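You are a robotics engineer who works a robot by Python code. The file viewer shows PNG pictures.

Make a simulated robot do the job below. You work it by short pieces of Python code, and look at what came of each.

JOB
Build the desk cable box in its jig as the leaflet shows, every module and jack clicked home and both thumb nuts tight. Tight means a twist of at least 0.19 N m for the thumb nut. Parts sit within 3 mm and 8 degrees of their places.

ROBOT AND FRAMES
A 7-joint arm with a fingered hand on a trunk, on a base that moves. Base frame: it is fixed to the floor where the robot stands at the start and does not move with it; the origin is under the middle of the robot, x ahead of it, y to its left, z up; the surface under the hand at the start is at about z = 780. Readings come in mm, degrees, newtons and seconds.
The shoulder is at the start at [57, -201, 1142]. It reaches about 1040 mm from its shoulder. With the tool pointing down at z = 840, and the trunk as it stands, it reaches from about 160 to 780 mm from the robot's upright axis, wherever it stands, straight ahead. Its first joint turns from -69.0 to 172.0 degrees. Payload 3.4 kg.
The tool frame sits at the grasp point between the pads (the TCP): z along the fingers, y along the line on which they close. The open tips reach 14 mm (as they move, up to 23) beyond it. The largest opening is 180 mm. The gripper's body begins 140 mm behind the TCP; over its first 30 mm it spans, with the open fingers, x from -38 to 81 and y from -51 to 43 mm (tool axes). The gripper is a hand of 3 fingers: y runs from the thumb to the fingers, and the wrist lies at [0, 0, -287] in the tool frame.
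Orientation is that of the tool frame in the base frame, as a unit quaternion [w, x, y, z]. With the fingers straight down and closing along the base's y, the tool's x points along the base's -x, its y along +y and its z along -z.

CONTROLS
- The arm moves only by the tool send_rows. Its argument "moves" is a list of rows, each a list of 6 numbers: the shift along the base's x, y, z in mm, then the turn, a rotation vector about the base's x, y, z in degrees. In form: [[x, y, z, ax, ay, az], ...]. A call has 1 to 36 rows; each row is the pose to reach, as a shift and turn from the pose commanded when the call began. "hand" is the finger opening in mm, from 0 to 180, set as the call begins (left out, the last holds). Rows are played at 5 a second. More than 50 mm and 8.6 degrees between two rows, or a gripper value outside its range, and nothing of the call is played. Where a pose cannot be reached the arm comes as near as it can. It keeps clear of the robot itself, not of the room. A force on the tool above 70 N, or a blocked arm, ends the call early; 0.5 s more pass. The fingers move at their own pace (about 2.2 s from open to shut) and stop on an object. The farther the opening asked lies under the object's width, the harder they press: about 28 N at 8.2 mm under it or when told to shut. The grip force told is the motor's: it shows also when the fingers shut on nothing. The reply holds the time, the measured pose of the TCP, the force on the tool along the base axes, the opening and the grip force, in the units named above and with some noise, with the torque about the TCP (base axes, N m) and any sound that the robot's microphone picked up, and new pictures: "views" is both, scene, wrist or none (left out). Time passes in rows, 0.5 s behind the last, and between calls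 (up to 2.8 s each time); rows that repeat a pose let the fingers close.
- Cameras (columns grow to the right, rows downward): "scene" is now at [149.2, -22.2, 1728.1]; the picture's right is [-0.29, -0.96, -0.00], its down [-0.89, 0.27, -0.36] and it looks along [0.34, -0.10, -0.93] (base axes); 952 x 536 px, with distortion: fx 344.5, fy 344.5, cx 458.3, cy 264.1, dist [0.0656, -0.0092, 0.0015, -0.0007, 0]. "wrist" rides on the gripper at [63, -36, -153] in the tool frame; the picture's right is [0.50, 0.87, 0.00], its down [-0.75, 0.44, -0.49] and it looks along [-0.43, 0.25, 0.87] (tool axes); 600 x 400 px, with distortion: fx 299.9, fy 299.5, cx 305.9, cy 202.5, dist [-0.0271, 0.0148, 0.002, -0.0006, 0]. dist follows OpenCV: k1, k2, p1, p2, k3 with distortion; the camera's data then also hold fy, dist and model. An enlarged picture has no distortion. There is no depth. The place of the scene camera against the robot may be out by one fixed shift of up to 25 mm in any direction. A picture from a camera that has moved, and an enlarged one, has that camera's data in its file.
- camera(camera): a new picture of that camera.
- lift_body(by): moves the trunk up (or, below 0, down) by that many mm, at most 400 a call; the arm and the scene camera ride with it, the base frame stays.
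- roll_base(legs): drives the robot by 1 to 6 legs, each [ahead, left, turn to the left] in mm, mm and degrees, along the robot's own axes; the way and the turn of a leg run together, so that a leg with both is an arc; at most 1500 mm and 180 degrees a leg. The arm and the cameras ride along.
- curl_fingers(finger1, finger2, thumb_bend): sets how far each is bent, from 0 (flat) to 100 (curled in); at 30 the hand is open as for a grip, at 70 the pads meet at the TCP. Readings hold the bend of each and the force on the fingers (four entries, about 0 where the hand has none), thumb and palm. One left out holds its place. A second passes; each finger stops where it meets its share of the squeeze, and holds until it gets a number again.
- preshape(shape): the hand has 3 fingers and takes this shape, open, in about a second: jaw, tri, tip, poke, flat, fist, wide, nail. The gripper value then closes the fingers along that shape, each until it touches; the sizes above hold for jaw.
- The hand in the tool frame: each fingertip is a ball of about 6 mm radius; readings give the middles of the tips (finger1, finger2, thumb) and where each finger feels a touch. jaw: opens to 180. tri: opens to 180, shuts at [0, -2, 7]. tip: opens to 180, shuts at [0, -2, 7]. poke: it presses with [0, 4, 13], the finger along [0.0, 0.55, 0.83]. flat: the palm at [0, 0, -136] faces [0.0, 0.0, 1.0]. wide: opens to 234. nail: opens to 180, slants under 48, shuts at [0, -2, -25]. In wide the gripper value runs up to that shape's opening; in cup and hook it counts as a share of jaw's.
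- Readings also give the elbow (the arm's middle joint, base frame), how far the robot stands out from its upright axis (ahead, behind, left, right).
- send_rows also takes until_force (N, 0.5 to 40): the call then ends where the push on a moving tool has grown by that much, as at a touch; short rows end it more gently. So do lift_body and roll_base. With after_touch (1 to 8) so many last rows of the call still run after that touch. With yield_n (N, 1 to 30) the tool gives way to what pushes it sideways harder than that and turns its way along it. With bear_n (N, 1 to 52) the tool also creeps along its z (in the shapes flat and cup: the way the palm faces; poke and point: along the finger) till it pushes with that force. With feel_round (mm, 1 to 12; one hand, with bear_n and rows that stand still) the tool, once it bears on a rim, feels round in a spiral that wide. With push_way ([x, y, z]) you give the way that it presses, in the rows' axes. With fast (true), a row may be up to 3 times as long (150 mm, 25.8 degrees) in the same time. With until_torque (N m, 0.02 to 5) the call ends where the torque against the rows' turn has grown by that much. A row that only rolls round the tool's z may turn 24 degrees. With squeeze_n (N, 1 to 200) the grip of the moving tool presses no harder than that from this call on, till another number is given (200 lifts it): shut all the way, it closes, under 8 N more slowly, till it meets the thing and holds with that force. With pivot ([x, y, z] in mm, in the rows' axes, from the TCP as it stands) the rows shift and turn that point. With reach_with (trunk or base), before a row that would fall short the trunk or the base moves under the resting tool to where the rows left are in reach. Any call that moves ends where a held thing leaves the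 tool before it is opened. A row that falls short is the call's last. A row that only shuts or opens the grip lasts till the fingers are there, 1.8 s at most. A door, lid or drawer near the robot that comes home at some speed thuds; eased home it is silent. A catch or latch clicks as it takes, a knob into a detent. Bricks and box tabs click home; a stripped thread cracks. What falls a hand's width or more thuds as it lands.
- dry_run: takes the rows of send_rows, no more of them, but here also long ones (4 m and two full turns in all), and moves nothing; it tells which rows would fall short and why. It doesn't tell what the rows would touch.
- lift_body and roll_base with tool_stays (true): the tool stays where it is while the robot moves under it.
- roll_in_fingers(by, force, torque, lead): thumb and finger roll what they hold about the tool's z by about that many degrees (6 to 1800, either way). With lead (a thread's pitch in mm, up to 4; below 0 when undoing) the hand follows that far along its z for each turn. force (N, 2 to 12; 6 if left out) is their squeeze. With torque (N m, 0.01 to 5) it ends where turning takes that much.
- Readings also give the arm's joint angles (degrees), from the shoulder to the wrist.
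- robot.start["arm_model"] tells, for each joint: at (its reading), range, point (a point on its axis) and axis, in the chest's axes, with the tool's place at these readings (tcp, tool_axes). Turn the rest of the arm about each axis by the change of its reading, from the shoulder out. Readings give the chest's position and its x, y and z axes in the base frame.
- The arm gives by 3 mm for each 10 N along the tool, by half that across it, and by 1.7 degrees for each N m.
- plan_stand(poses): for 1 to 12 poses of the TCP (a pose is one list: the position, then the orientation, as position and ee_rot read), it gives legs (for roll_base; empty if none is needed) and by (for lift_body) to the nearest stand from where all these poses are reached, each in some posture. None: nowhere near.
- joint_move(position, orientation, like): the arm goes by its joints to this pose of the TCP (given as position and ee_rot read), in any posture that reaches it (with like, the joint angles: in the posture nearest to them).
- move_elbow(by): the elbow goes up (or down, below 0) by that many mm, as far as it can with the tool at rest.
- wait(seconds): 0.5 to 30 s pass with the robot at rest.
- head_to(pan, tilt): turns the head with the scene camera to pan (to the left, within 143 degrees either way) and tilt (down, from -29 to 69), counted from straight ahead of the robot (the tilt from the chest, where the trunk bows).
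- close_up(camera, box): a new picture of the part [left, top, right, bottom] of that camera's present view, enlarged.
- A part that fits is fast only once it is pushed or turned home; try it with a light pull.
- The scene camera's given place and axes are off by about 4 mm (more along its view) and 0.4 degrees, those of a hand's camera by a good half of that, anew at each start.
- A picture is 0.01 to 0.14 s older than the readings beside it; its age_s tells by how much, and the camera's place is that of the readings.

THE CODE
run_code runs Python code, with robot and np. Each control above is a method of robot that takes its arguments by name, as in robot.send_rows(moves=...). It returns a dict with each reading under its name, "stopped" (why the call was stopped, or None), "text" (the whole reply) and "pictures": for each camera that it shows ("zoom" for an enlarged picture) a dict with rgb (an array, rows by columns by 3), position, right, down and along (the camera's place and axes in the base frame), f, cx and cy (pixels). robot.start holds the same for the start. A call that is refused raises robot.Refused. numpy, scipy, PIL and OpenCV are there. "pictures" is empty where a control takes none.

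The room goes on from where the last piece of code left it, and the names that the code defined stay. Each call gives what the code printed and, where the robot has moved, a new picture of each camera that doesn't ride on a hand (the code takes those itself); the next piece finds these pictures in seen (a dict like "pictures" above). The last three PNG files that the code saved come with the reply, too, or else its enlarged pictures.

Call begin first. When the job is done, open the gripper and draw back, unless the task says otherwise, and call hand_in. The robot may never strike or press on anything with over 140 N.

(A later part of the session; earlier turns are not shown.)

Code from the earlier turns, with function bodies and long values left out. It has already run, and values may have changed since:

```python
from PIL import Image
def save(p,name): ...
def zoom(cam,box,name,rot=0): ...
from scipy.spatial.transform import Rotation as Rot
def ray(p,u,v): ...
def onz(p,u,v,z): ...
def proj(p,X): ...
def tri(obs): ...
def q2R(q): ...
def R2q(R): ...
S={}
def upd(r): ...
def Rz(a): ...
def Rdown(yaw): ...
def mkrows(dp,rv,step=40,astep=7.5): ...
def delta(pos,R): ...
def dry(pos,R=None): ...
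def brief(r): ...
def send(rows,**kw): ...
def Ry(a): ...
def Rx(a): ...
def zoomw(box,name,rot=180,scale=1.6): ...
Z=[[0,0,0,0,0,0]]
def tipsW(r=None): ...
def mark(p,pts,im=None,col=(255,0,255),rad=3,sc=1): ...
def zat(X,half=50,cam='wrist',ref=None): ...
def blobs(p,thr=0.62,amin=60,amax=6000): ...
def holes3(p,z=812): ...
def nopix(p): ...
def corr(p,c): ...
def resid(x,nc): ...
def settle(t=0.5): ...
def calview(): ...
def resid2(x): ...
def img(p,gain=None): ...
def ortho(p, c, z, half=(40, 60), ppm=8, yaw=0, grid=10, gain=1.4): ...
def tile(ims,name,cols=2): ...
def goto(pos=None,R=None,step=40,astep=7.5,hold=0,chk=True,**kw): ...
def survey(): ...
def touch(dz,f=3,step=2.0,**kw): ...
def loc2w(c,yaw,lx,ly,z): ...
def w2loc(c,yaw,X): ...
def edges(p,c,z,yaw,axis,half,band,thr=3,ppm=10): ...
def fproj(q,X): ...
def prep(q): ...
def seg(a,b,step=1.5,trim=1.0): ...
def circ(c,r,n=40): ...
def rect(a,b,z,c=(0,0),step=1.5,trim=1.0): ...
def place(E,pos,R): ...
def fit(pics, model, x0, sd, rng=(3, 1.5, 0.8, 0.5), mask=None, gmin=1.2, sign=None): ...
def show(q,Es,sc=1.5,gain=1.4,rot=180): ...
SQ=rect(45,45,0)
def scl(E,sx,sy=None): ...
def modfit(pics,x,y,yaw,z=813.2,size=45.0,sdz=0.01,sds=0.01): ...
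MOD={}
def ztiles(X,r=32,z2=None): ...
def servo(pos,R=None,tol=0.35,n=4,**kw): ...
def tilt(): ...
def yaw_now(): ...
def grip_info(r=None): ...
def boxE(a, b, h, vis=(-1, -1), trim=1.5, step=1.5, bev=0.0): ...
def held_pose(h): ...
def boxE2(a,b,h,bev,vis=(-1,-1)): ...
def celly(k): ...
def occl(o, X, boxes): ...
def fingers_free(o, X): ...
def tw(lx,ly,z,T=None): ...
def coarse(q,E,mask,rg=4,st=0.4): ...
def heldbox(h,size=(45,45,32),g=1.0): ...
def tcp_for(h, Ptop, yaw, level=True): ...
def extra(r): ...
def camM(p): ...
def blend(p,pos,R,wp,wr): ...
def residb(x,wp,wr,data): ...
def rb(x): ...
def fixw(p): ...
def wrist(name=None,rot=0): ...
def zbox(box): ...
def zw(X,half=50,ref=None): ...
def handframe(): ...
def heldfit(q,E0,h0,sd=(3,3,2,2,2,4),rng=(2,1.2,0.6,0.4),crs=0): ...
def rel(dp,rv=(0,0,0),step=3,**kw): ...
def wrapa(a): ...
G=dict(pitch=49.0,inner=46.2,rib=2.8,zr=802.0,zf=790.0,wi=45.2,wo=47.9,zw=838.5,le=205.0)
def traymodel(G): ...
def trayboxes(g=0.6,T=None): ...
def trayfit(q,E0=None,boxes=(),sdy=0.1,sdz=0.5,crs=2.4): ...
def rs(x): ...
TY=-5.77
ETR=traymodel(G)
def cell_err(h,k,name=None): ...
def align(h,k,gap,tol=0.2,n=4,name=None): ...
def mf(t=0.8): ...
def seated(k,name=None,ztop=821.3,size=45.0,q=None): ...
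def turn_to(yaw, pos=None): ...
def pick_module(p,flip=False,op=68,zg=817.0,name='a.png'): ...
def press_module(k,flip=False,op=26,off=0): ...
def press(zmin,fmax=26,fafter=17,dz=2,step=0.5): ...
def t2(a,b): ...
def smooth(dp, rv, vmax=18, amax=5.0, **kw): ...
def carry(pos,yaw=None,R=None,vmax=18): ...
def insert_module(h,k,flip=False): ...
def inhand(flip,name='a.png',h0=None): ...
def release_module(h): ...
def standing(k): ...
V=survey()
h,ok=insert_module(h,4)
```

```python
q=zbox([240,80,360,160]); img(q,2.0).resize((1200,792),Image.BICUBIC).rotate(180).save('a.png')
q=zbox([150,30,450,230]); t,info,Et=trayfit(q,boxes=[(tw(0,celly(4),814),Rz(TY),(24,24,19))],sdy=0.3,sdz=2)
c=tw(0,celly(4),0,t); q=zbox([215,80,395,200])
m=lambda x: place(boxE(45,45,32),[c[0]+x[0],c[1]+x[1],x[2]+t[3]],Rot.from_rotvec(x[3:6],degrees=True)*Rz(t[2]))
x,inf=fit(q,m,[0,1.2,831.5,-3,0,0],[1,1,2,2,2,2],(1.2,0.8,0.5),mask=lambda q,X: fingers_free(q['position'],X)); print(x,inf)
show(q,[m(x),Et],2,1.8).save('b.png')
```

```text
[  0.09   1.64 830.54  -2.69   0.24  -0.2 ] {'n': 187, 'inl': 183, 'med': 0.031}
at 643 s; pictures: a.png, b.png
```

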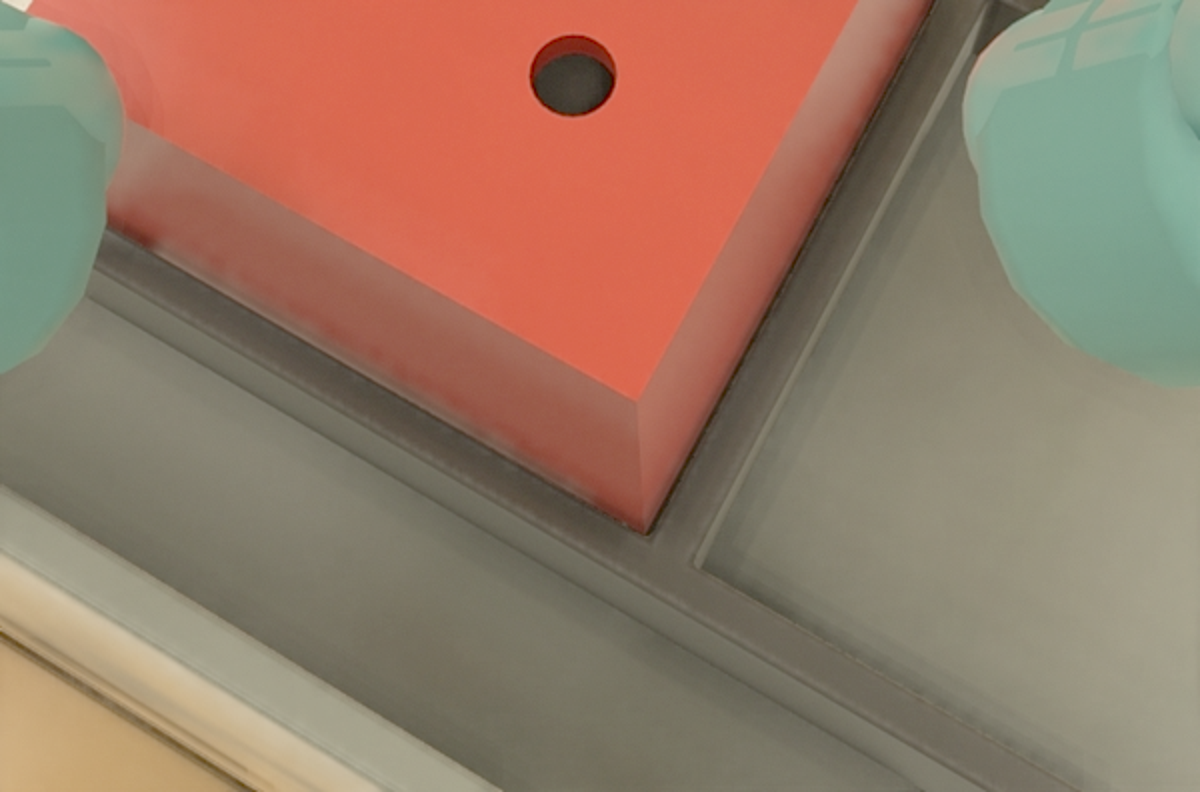

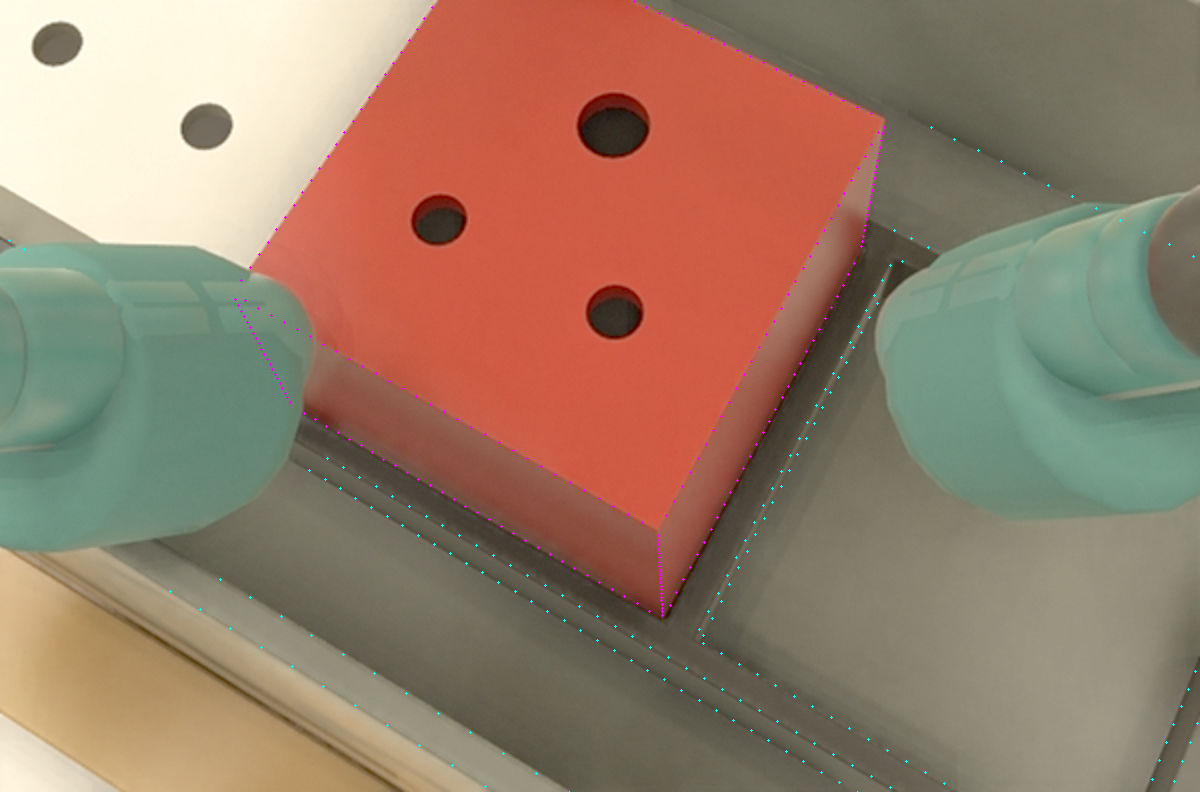

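```python
print(press_module(4))
```

```text
! stopped in row 9: the force on the tool changed by as much as was asked; the commanded pose now lies on the row's line, as far along as the tool got
touch [416.4 -51.5 843.2]
  z 843.1 [-0.52 -0.41  3.31] [] 
  z 841.6 [0.45 0.18 5.01] [] 
  z 840.2 [-0.58 -1.07  8.4 ] [] 
  z 840.1 [-1.27 -1.46 11.09] [] 
  z 839.8 [ 0.72 -0.24 11.28] [] 
  z 836.7 [ 0.27 -1.08 11.01] [] 
  z 835.0 [-0.83 -0.76 11.54] ['heard: snap'] 
  z 834.7 [-1.48  0.1  16.29] [] 
  z 834.3 [-1.76 -0.82 19.48] [] 
cell 4 top z 822.5 [-0.47 -0.11] {'n': 119, 'inl': 115, 'med': 0.043} tray [419.   -27.8   -5.85  -0.44] 513
True
at 668 s; pictures: scene, a.png
```

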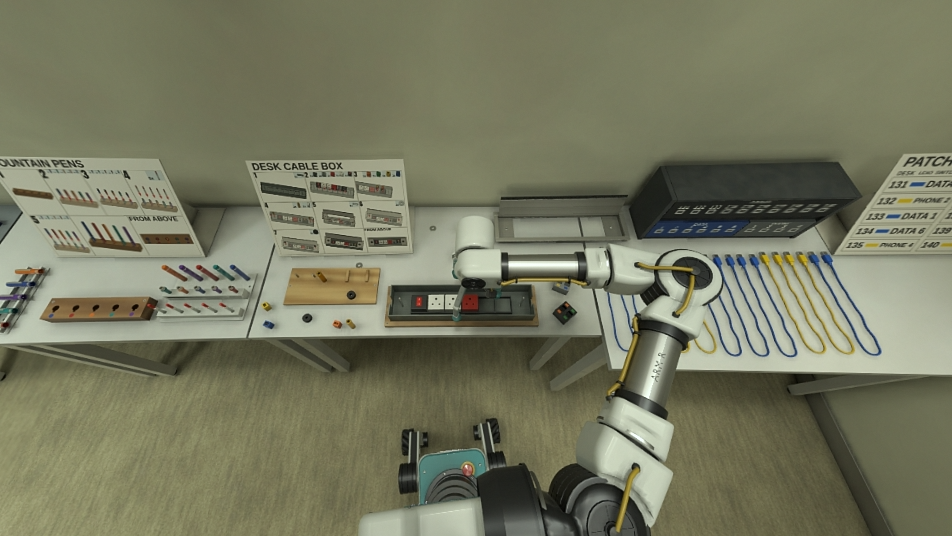

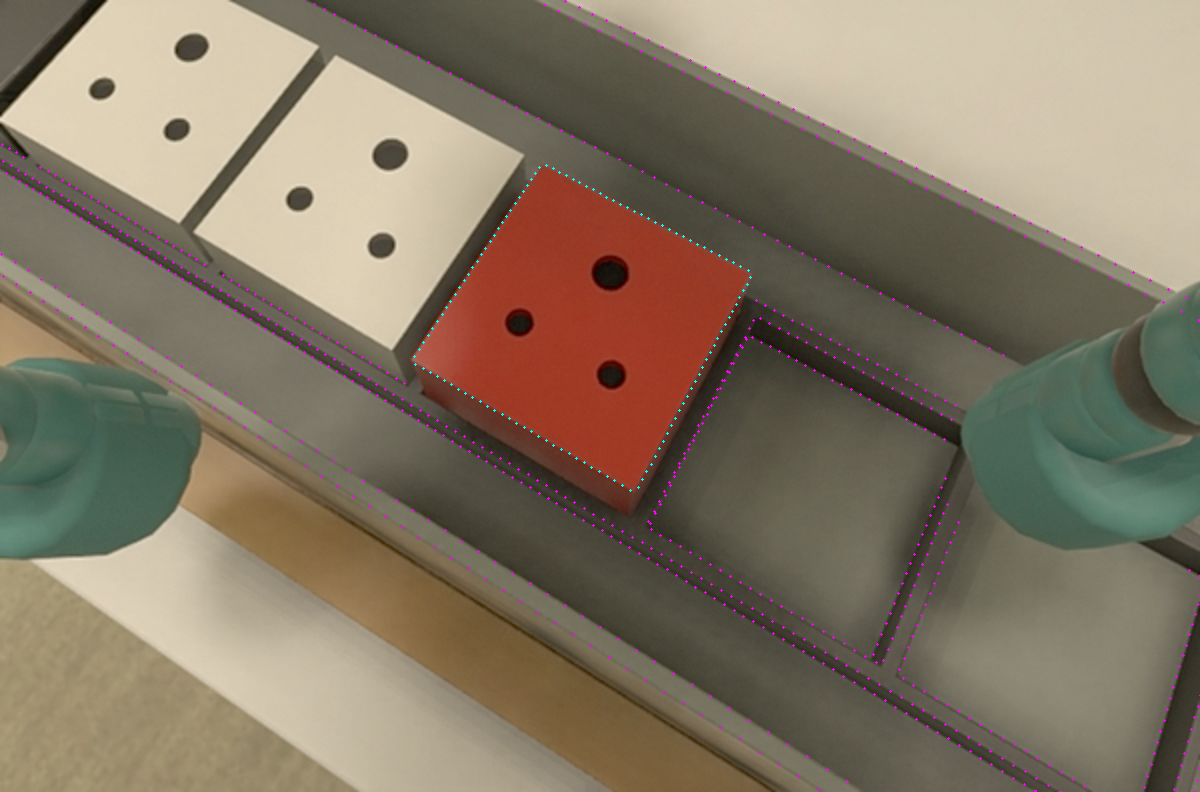

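```python
goto([S['p'][0],S['p'][1],905]); send(Z*3,hand=68)
h=pick_module(MOD['black'],flip=True,zg=814.6); print(S['r']['joint angles'])
print(dry(tw(0,celly(6),885),Rdown(TY-180)))
```

```text
see [ 362.87 -324.16   32.2   813.2    44.66] {'n': 120, 'inl': 120, 'med': 0.021}
see [ 362.17 -324.5    32.14  811.27   45.  ] {'n': 120, 'inl': 120, 'med': 0.032} [ 362.61 -324.56  814.42]
w=45.1 g=9.9 ff=[10.0, 10.1, 0.1, 0.0] tips=[[24.9, 14.4, 7.0], [-27.6, 15.7, 6.8], [-0.3, -23.9, 5.7]] touch=[[22.3, 14.4, 7.2], [-23.2, 15.5, 7.0], [0.2, -19.4, 5.9]] F=[-0.03, 0.08, -0.08]
w=41.9 g=10.0 ff=[9.0, 9.0, 0.0, 0.0] tips=[[24.8, 12.8, 7.1], [-26.9, 12.8, 6.7], [-0.3, -20.0, 5.5]] touch=[[21.9, 13.6, 6.9], [-22.7, 12.9, 6.7], [-0.1, -16.1, 5.7]] F=[0.06, 0.08, -0.36]
in hand [ 1.43  6.96 -4.45 -1.77 -0.01  0.35] {'n': 154, 'inl': 153, 'med': 0.038}
[108.8, 79.1, -102.8, 129.4, 91.6, -88.4, 108.0]
every row is in reach
at 690 s; pictures: scene, a.png
```

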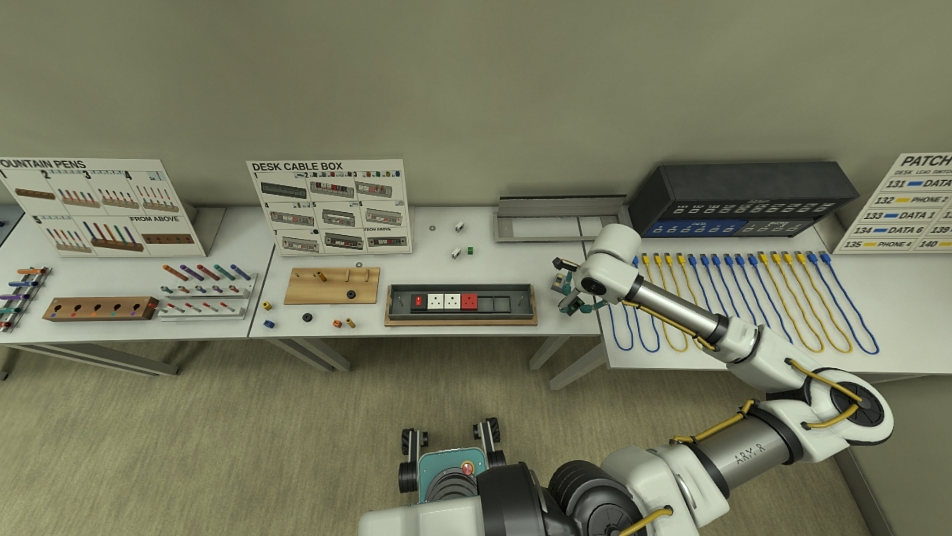

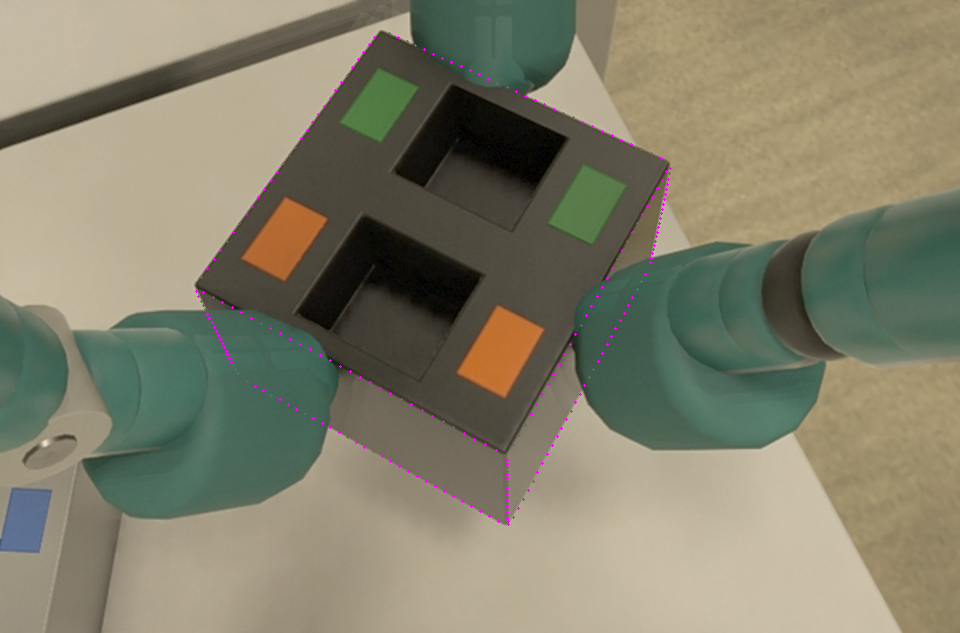

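```python
print(S['r']['finger forces'])
r=smooth([0,0,-52],[0,0,0],6); settle(0.5); print(grip_info(),S['r']['finger forces']); h=inhand(True,None,h)
r=touch(-14,2.5,0.8); settle(); print(S['p'],grip_info(),S['r']['finger forces']); h=inhand(True,'a.png',h)
```

```text
[9.0, 9.0, 0.0, 0.0, 4.6, 0.0]
w=41.2 g=10.0 ff=[10.3, 10.4, 0.0, 0.1] tips=[[25.9, 13.8, 6.9], [-27.5, 14.2, 6.6], [-0.1, -19.3, 4.1]] touch=[[21.9, 14.3, 6.9], [-22.4, 14.1, 7.0], [0.2, -15.2, 6.2]] F=[-0.28, 0.1, -0.66] [10.3, 10.4, 0.0, 0.1, 2.3, 0.0]
in hand [ 1.34  7.66 -4.61 -1.33 -0.24  0.14] {'n': 152, 'inl': 147, 'med': 0.032}
  ! stopped in row 16: the force on the tool changed by as much as was asked; the commanded pose now lies on the row's line, as far along as the tool got
[ 361.8 -324.7  816.7] w=41.8 g=9.4 ff=[11.1, 11.3, 0.0, 0.1] tips=[[25.9, 13.8, 6.9], [-27.5, 14.2, 6.6], [-0.3, -20.0, 5.9]] touch=[[20.8, 13.5, 7.2], [-23.7, 14.1, 6.5], [0.0, -15.4, 5.4]] F=[-0.47, -0.31, 2.04] [11.1, 11.3, 0.0, 0.1, 1.4, 0.1]
in hand [ 1.36  7.67 -4.14  0.06 -0.45 -0.08] {'n': 152, 'inl': 145, 'med': 0.032}
at 698 s; pictures: scene, a.png
```

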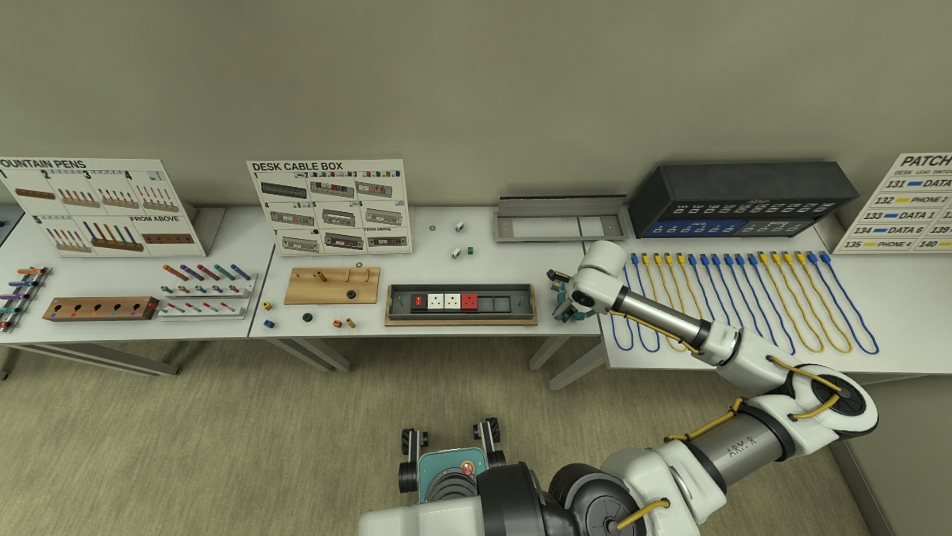

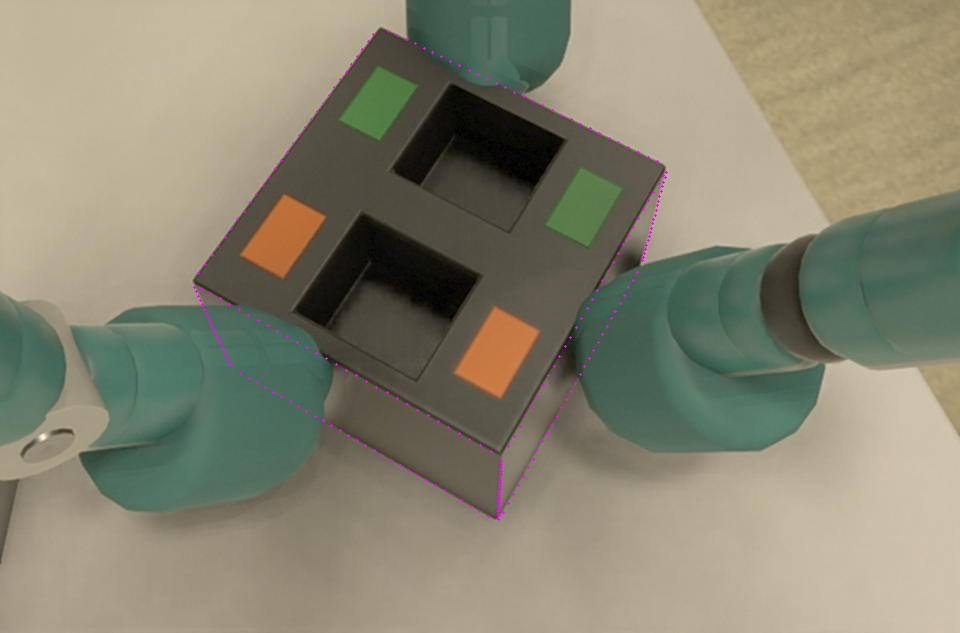

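```python
def regrip(hy,off,sq,zg=814.4,guess=None,op=68):
    send(Z*6,hand=op); settle(0.6)
    c,R=held_pose(guess); q=ztiles([c[0],c[1],813],36); p,info,E=modfit(q,c[0],c[1],hy,sdz=2); print('see',p,info['inl'])
    tgt=np.r_[p[:2],0]+Rz(p[2]).apply([0,-off,0])
    d=np.r_[tgt[:2]-S['bp'][:2],(zg-813.2)-(S['bp'][2]-(p[3]+813.2)/2)]; rel(d,[0,0,wrapa(p[2]-yaw_now())],step=2); settle(0.5)
    r=send(Z*10,hand=0,squeeze_n=sq); extra(r); settle(1.5); print(grip_info(),S['r']['finger forces'][4])
    return inhand(True,None,np.array([0,off+1,-1.3,0,0,0]))
def test_hold(h,n=3):
    rel([0,0,4],step=1); 
    for i in range(n):
        for d in ([0,0,10],[15,0,0],[-15,0,0],[0,0,-10]): rel(d,step=10)
        settle(0.6); print(S['r']['fingertips'],S['r']['finger forces']); h=inhand(True,None,h)
    return h
h=regrip(-148,14,7,guess=h); h=test_hold(h); inhand(True,'a.png',h);
```

```text
see [ 364.2  -332.26 -148.26  811.15   45.  ] 120
w=31.2 g=6.8 ff=[7.2, 7.1, 0.0, 0.0] tips=[[27.8, 15.8, 7.4], [-26.6, 15.4, 6.8], [0.1, -10.5, 6.8]] touch=[[22.6, 15.9, 7.4], [-22.2, 16.4, 6.7], [0.3, -6.8, 7.0]] F=[-0.11, 0.08, -0.01] 3.5
in hand [-0.15 16.19 -2.15 -1.   -0.29  0.03] {'n': 156, 'inl': 150, 'med': 0.055}
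[[27.8, 15.8, 7.4], [-26.6, 15.4, 6.8], [0.0, -12.5, 7.1]] [7.3, 7.3, 0.0, 0.0, 2.6, 0.0]
in hand [-0.04 16.09 -2.26 -0.54 -0.46 -0.31] {'n': 141, 'inl': 135, 'med': 0.046}
[[27.1, 16.8, 6.8], [-26.6, 15.4, 6.8], [0.3, -11.9, 6.9]] [7.4, 7.7, 0.0, 0.0, 2.4, 0.0]
in hand [ 0.02 16.27 -2.24 -0.67 -0.43 -0.59] {'n': 141, 'inl': 136, 'med': 0.047}
[[27.1, 16.8, 6.8], [-26.6, 15.4, 6.8], [0.3, -11.9, 6.9]] [7.5, 7.6, 0.0, 0.0, 2.4, 0.0]
in hand [ 0.02 16.28 -2.22 -0.7  -0.34 -0.56] {'n': 146, 'inl': 140, 'med': 0.043}
in hand [ 0.02 16.28 -2.23 -0.71 -0.36 -0.58] {'n': 144, 'inl': 140, 'med': 0.042}
at 721 s; pictures: scene, a.png
```

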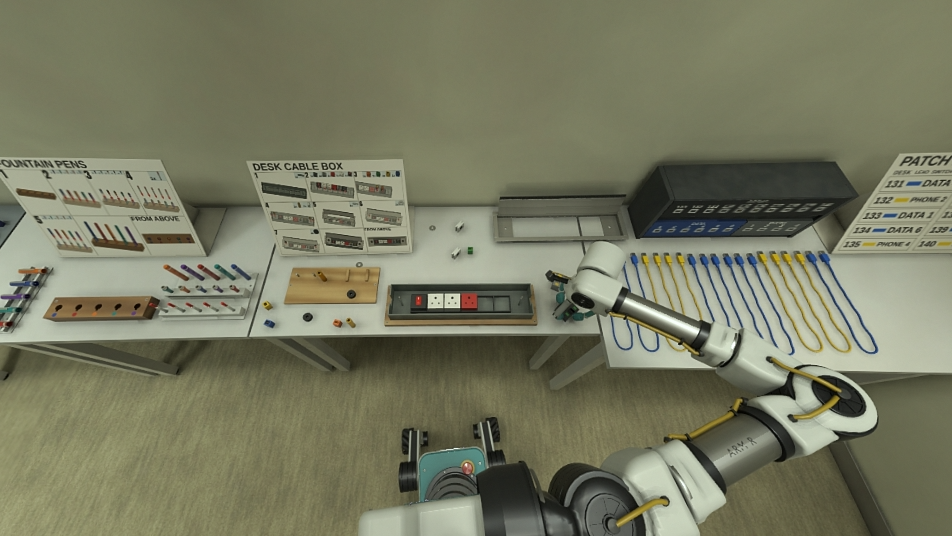

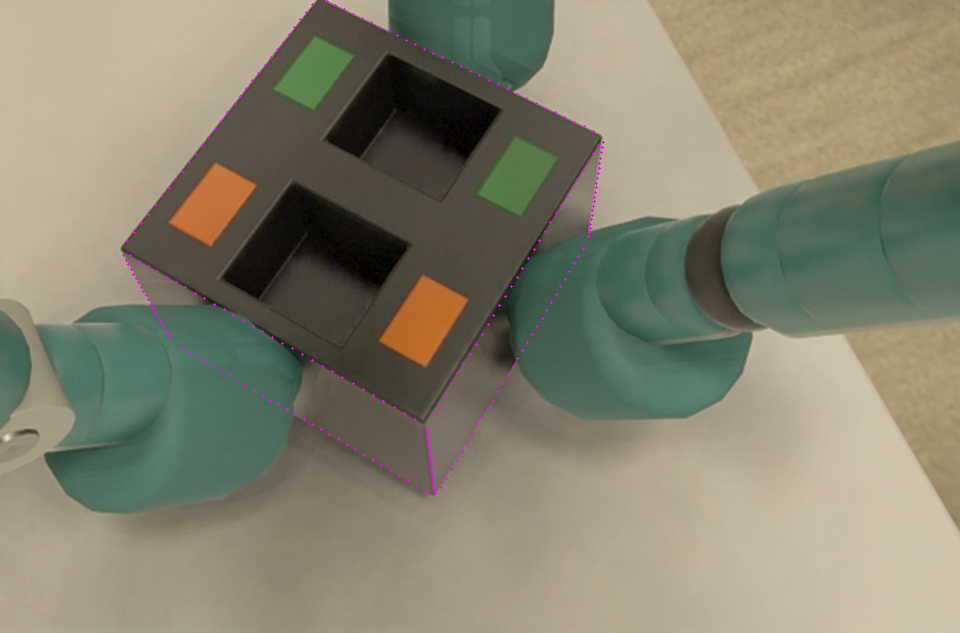

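```python
def inhand(flip,name='a.png',h0=None,size=45.0,crs=3):
    h0=np.array([0,3,-1.5,0,0,0]) if h0 is None else np.array(h0,float)
    wrist(); c,R=held_pose(h0); q=ztiles(c,40,c[2]-32)
    h,info,E=heldfit(q,scl(SQ,size/45),h0,sd=(3,3,1,0.01,0.01,3),rng=(1.2,0.8,0.5),crs=crs)
    h,info,E=heldfit(q,scl(boxE(45,45,32),size/45),h,sd=(3,3,2,2,2,3),rng=(1.0,0.6,0.4)); print('in hand',h,info)
    if name: show(q,[E],1.6,1.5).save(name)
    return h
def cell_err(h,k,name=None):
    settle(0.7); q=zbox([150,30,450,230])
    t,info,Et=trayfit(q,boxes=[heldbox(h,g=2)],sdy=0.3,sdz=2)
    c,R=held_pose(h); bot=c+R.apply([0,0,-32]); tgt=tw(0,celly(k),0,t)
    ex=R.apply([1,0,0]); ya=np.degrees(np.arctan2(ex[1],ex[0])); dy=(t[2]-ya+90)%180-90
    ez=R.apply([0,0,1]); tl=np.degrees(np.cross(ez,[0,0,1])); gap=bot[2]-G['zr']-t[3]
    print('err',(tgt-bot)[:2],'dyaw %.2f'%dy,'tilt',tl[:2],'gap %.1f'%gap,'tray',t,info['inl'],info['n'])
    if name: show(q,[Et,place(boxE(45,45,32),c,R)],2,1.6).save(name)
    return (tgt-bot)[:2],dy,tl,gap
def approach_cell(h,k,flip=False,zc=884,size=45.0):
    hy=TY-180*flip
    P,R=tcp_for(h,tw(0,celly(k),zc),hy)
    if S['p'][2]<P[2]-3: carry([S['p'][0],S['p'][1],P[2]],vmax=10)
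    carry(P,hy,vmax=14); settle(); h=inhand(flip,None,h,size)
    P,R=tcp_for(h,tw(0,celly(k),855),hy); goto(P,R,step=6); settle(0.7)
    h=inhand(flip,None,h,size); align(h,k,10,tol=0.8,n=2,name='a.png'); return h
def lower_in(h,k,depth=3.4,need=1.5):
    for attempt in range(4):
        e,dy,tl,z=cell_err(h,k)
        rel([e[0]*0.7,e[1]*0.7,2.5-z],step=2,until_force=3)
        for i in range(3):
            e,dy,tl,z=cell_err(h,k)
            if np.linalg.norm(e)<0.35: break
            rel([e[0]*0.6,e[1]*0.6,0])
        else: e,dy,tl,z=cell_err(h,k)
        n=int((z+depth)/0.6)
        r=send([[e[0]*0.5,e[1]*0.5,-i*0.6,0,0,0] for i in range(1,n+1)],until_force=3); extra(r)
        e,dy,tl,z=cell_err(h,k,'a.png'); print(grip_info())
        if z<-need: return True
        rel([0,0,3.5],step=1.5)
    return False
h=approach_cell(h,6,True,897,44.8)
```

```text
in hand [ 0.34 16.61 -2.34 -1.69  0.64 -0.96] {'n': 150, 'inl': 127, 'med': 0.046}
in hand [ 0.24 16.52 -1.82 -1.71  0.87 -0.67] {'n': 147, 'inl': 139, 'med': 0.06}
err [-0.25 -0.72] dyaw -0.44 tilt [-0.17  0.28] gap 22.8 tray [417.96 -28.33  -6.03   0.26] 207 332
err [ 0.33 -1.63] dyaw -0.08 tilt [-0.24  0.25] gap 9.2 tray [418.11 -29.71  -6.14  -0.21] 183 270
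err [0.48 0.78] dyaw 0.01 tilt [-0.27  0.25] gap 10.2 tray [418.54 -29.04  -6.02  -0.46] 189 310
at 736 s; pictures: scene, a.png
```

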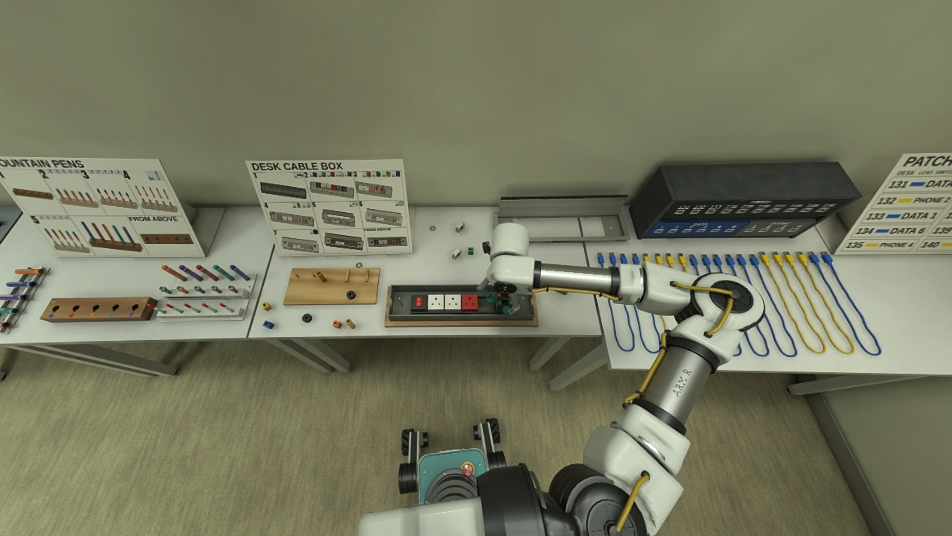

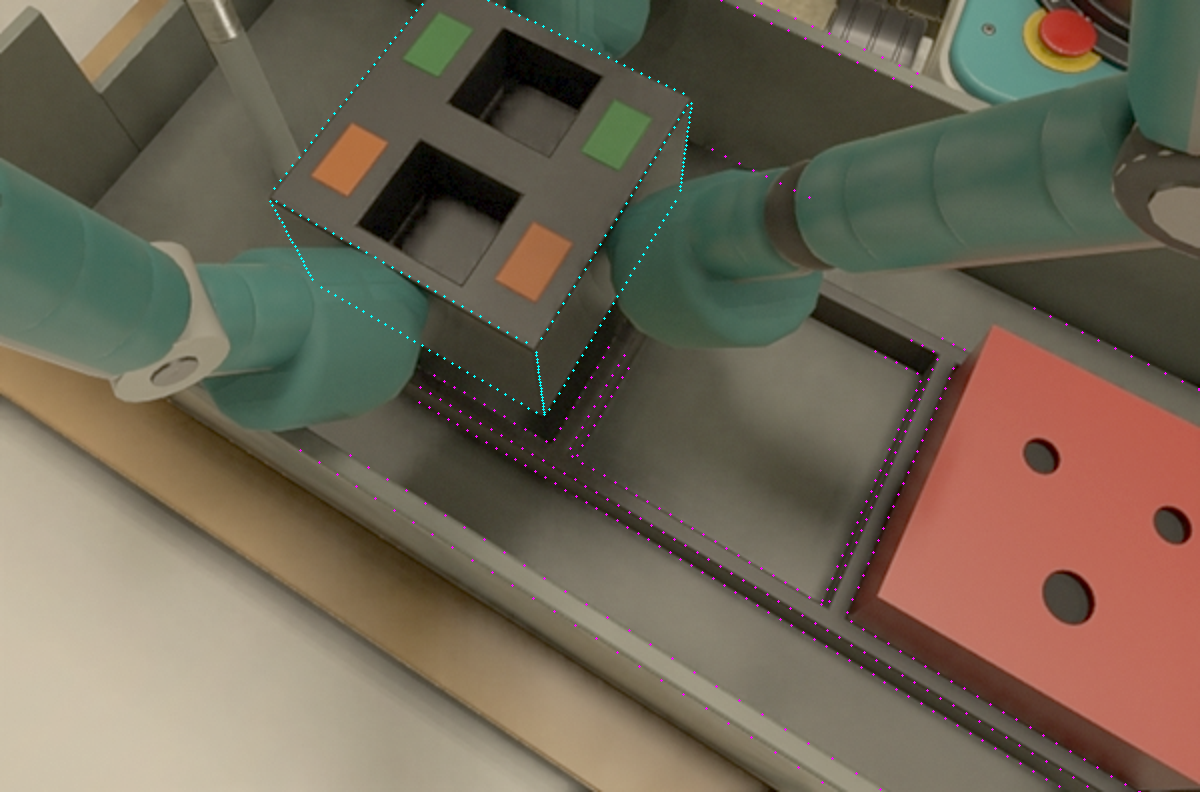

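```python
ETR_full=ETR.copy(); ETR_ribs=ETR[(np.abs(ETR[:,0])<30)]
q=zbox([150,30,450,230])
for E0 in (ETR_full,ETR_ribs):
    t,info,Et=trayfit(q,E0,boxes=[heldbox(h,g=2)],sdy=0.3,sdz=1); print(t,info,tw(0,celly(6),0,t))
ETR=ETR_ribs
ok=lower_in(h,6); print(ok)
```

```text
[418.55 -29.08  -6.02  -0.46] {'n': 312, 'inl': 190, 'med': 0.201} [ 405.69 -150.9     0.  ]
[418.46 -29.04  -6.    -0.71] {'n': 248, 'inl': 135, 'med': 0.224} [ 405.65 -150.87    0.  ]
err [0.53 0.77] dyaw 0.06 tilt [-0.27  0.24] gap 10.4 tray [418.47 -29.04  -5.96  -0.62] 134 246
err [0.3  0.91] dyaw 0.22 tilt [-0.23  0.16] gap 4.1 tray [417.62 -29.09  -5.89  -1.01] 136 212
err [-0.11  0.89] dyaw -0.15 tilt [-0.23  0.16] gap 3.7 tray [418.14 -28.54  -6.26  -1.21] 129 208
err [ 0.23 -1.19] dyaw 0.07 tilt [-0.28  0.15] gap 2.2 tray [417.62 -29.43  -5.99  -0.69] 110 206
err [-0.07 -0.44] dyaw 0.03 tilt [-0.21  0.17] gap 0.4 tray [419.05 -29.02  -6.05   1.45] 134 212
err [-0.69 -0.82] dyaw 0.03 tilt [-0.25  0.15] gap -1.2 tray [417.67 -29.79  -6.    -0.68] 113 182
w=31.2 g=6.7 ff=[7.3, 7.5, 0.0, 0.0] tips=[[27.1, 16.9, 6.8], [-26.6, 15.4, 6.8], [0.2, -10.8, 6.9]] touch=[[23.1, 17.0, 6.1], [-22.9, 16.0, 6.8], [-0.3, -7.4, 7.1]] F=[-0.08, 0.23, -0.4]
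err [-1.    1.22] dyaw 0.03 tilt [-0.26  0.15] gap 4.9 tray [417.79 -28.72  -6.04  -2.08] 128 212
err [1.22 2.37] dyaw 0.18 tilt [-0.25  0.21] gap -3.6 tray [419.42 -26.52  -5.82   3.23] 130 175
err [-1.45 -1.16] dyaw 0.04 tilt [-0.26  0.17] gap 1.7 tray [417.62 -29.31  -6.04  -1.6 ] 131 202
err [-0.48 -0.39] dyaw 0.02 tilt [-0.26  0.16] gap 2.6 tray [418.73 -29.13  -6.06  -1.63] 130 211
err [ 0.5  -0.61] dyaw -0.15 tilt [-0.29  0.15] gap 0.6 tray [417.98 -29.25  -6.21  -0.94] 127 208
err [ 0.35 -1.39] dyaw 0.07 tilt [-0.26  0.15] gap -5.4 tray [417.78 -30.06  -5.95   1.86] 111 177
w=31.3 g=7.5 ff=[8.0, 7.8, 0.0, 0.1] tips=[[26.6, 16.2, 7.7], [-26.6, 15.4, 6.8], [-0.2, -12.6, 7.2]] touch=[[22.6, 16.3, 7.1], [-22.3, 15.1, 7.3], [-0.1, -7.4, 7.2]] F=[0.65, 0.91, 2.07]
True
at 755 s; pictures: scene, a.png
```

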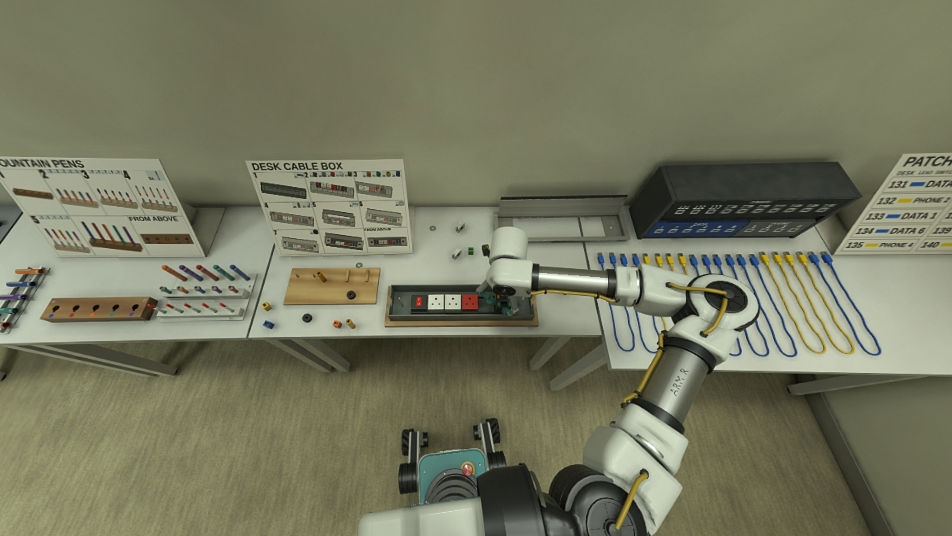

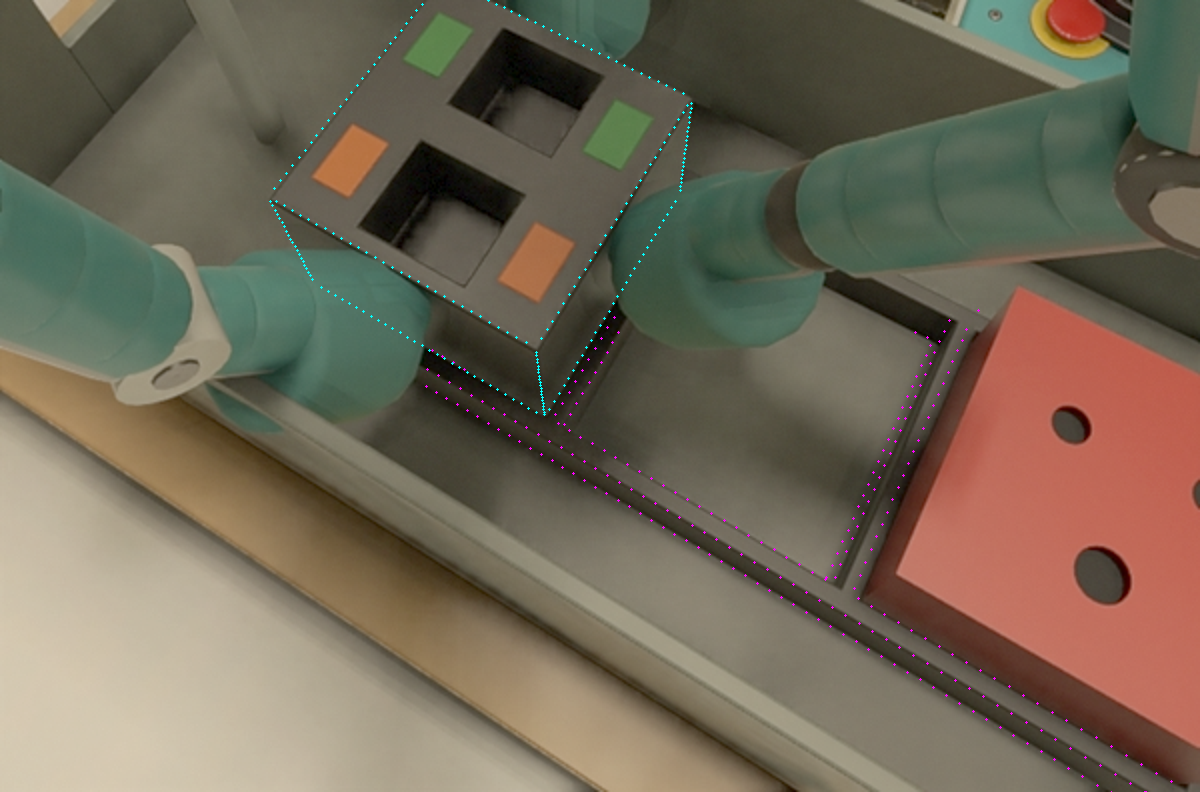

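```python
print(S['p'],S['bp'],mf(),held_pose(h)[0][2]-32-G['zr'])
q=zbox([255,85,375,165]); img(q,2.2).resize((1200,792),Image.BICUBIC).rotate(180).save('a.png')
```

```text
[ 406.4 -134.1  831.3] [ 406.45 -134.18  830.96] (array([0.63, 1.11, 1.81]), array([-0.02, -0.02,  0.02])) -3.5440687161137703
at 756 s; pictures: scene, a.png
```

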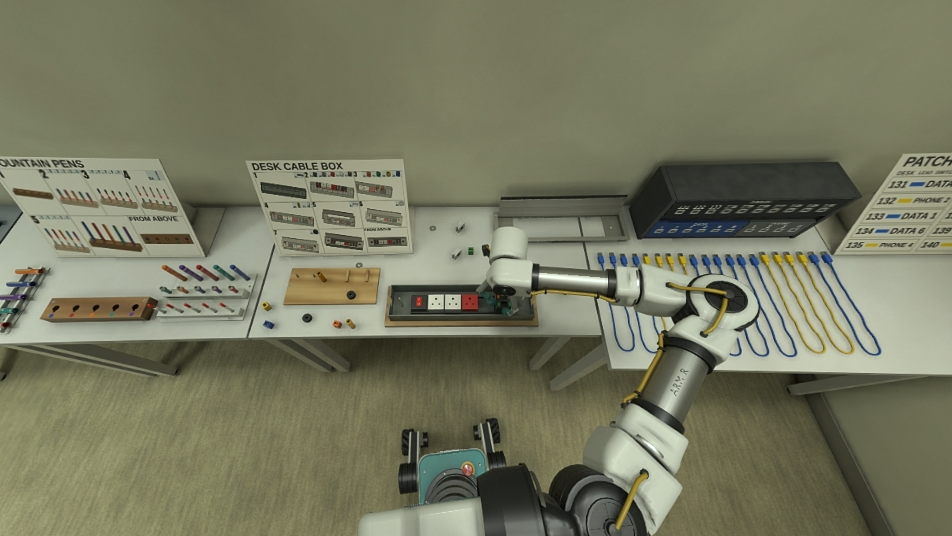

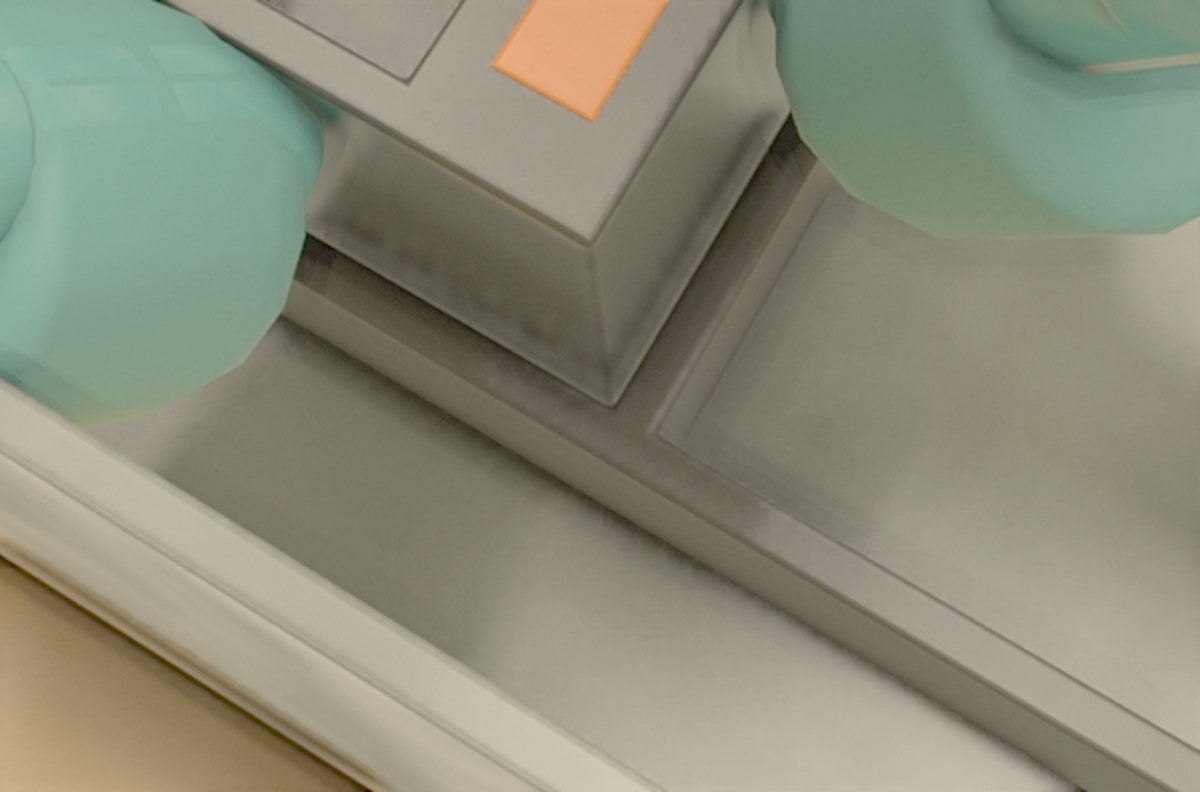

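```python
ETR=ETR_full
release_module(h); print(standing(6))
print(press_module(6,True,op=28,off=-4))
```

```text
release [18.6, 17.7] [24.5, 24.5]
standing [  0.34   0.05 831.49  -1.94  -0.94   0.73] {'n': 61, 'inl': 59, 'med': 0.043}
True
  ! stopped in row 9: the force on the tool changed by as much as was asked; the commanded pose now lies on the row's line, as far along as the tool got
touch [ 405.4 -155.1  844.6]
  z 842.4 [-0.27  0.22  0.88] [] 
  z 841.9 [-0.39  0.11  4.99] [] 
  z 841.0 [-0.78 -1.06  6.75] [] 
  z 840.7 [-1.08 -0.44  9.5 ] [] 
  z 838.8 [-1.05  0.17 11.34] [] 
  z 838.4 [-0.86 -0.37 14.65] [] 
  z 834.7 [-0.69  0.26 11.44] ['heard: snap'] 
  z 834.6 [-0.35  0.02 14.31] [] 
  z 834.6 [ 1.3   2.08 19.13] [] 
cell 6 top z 821.3 [-0.01  0.44] {'n': 90, 'inl': 58, 'med': 0.128} tray [417.96 -27.56  -5.8   -0.53] 331
True
at 791 s; pictures: scene, b.png, a.png
```

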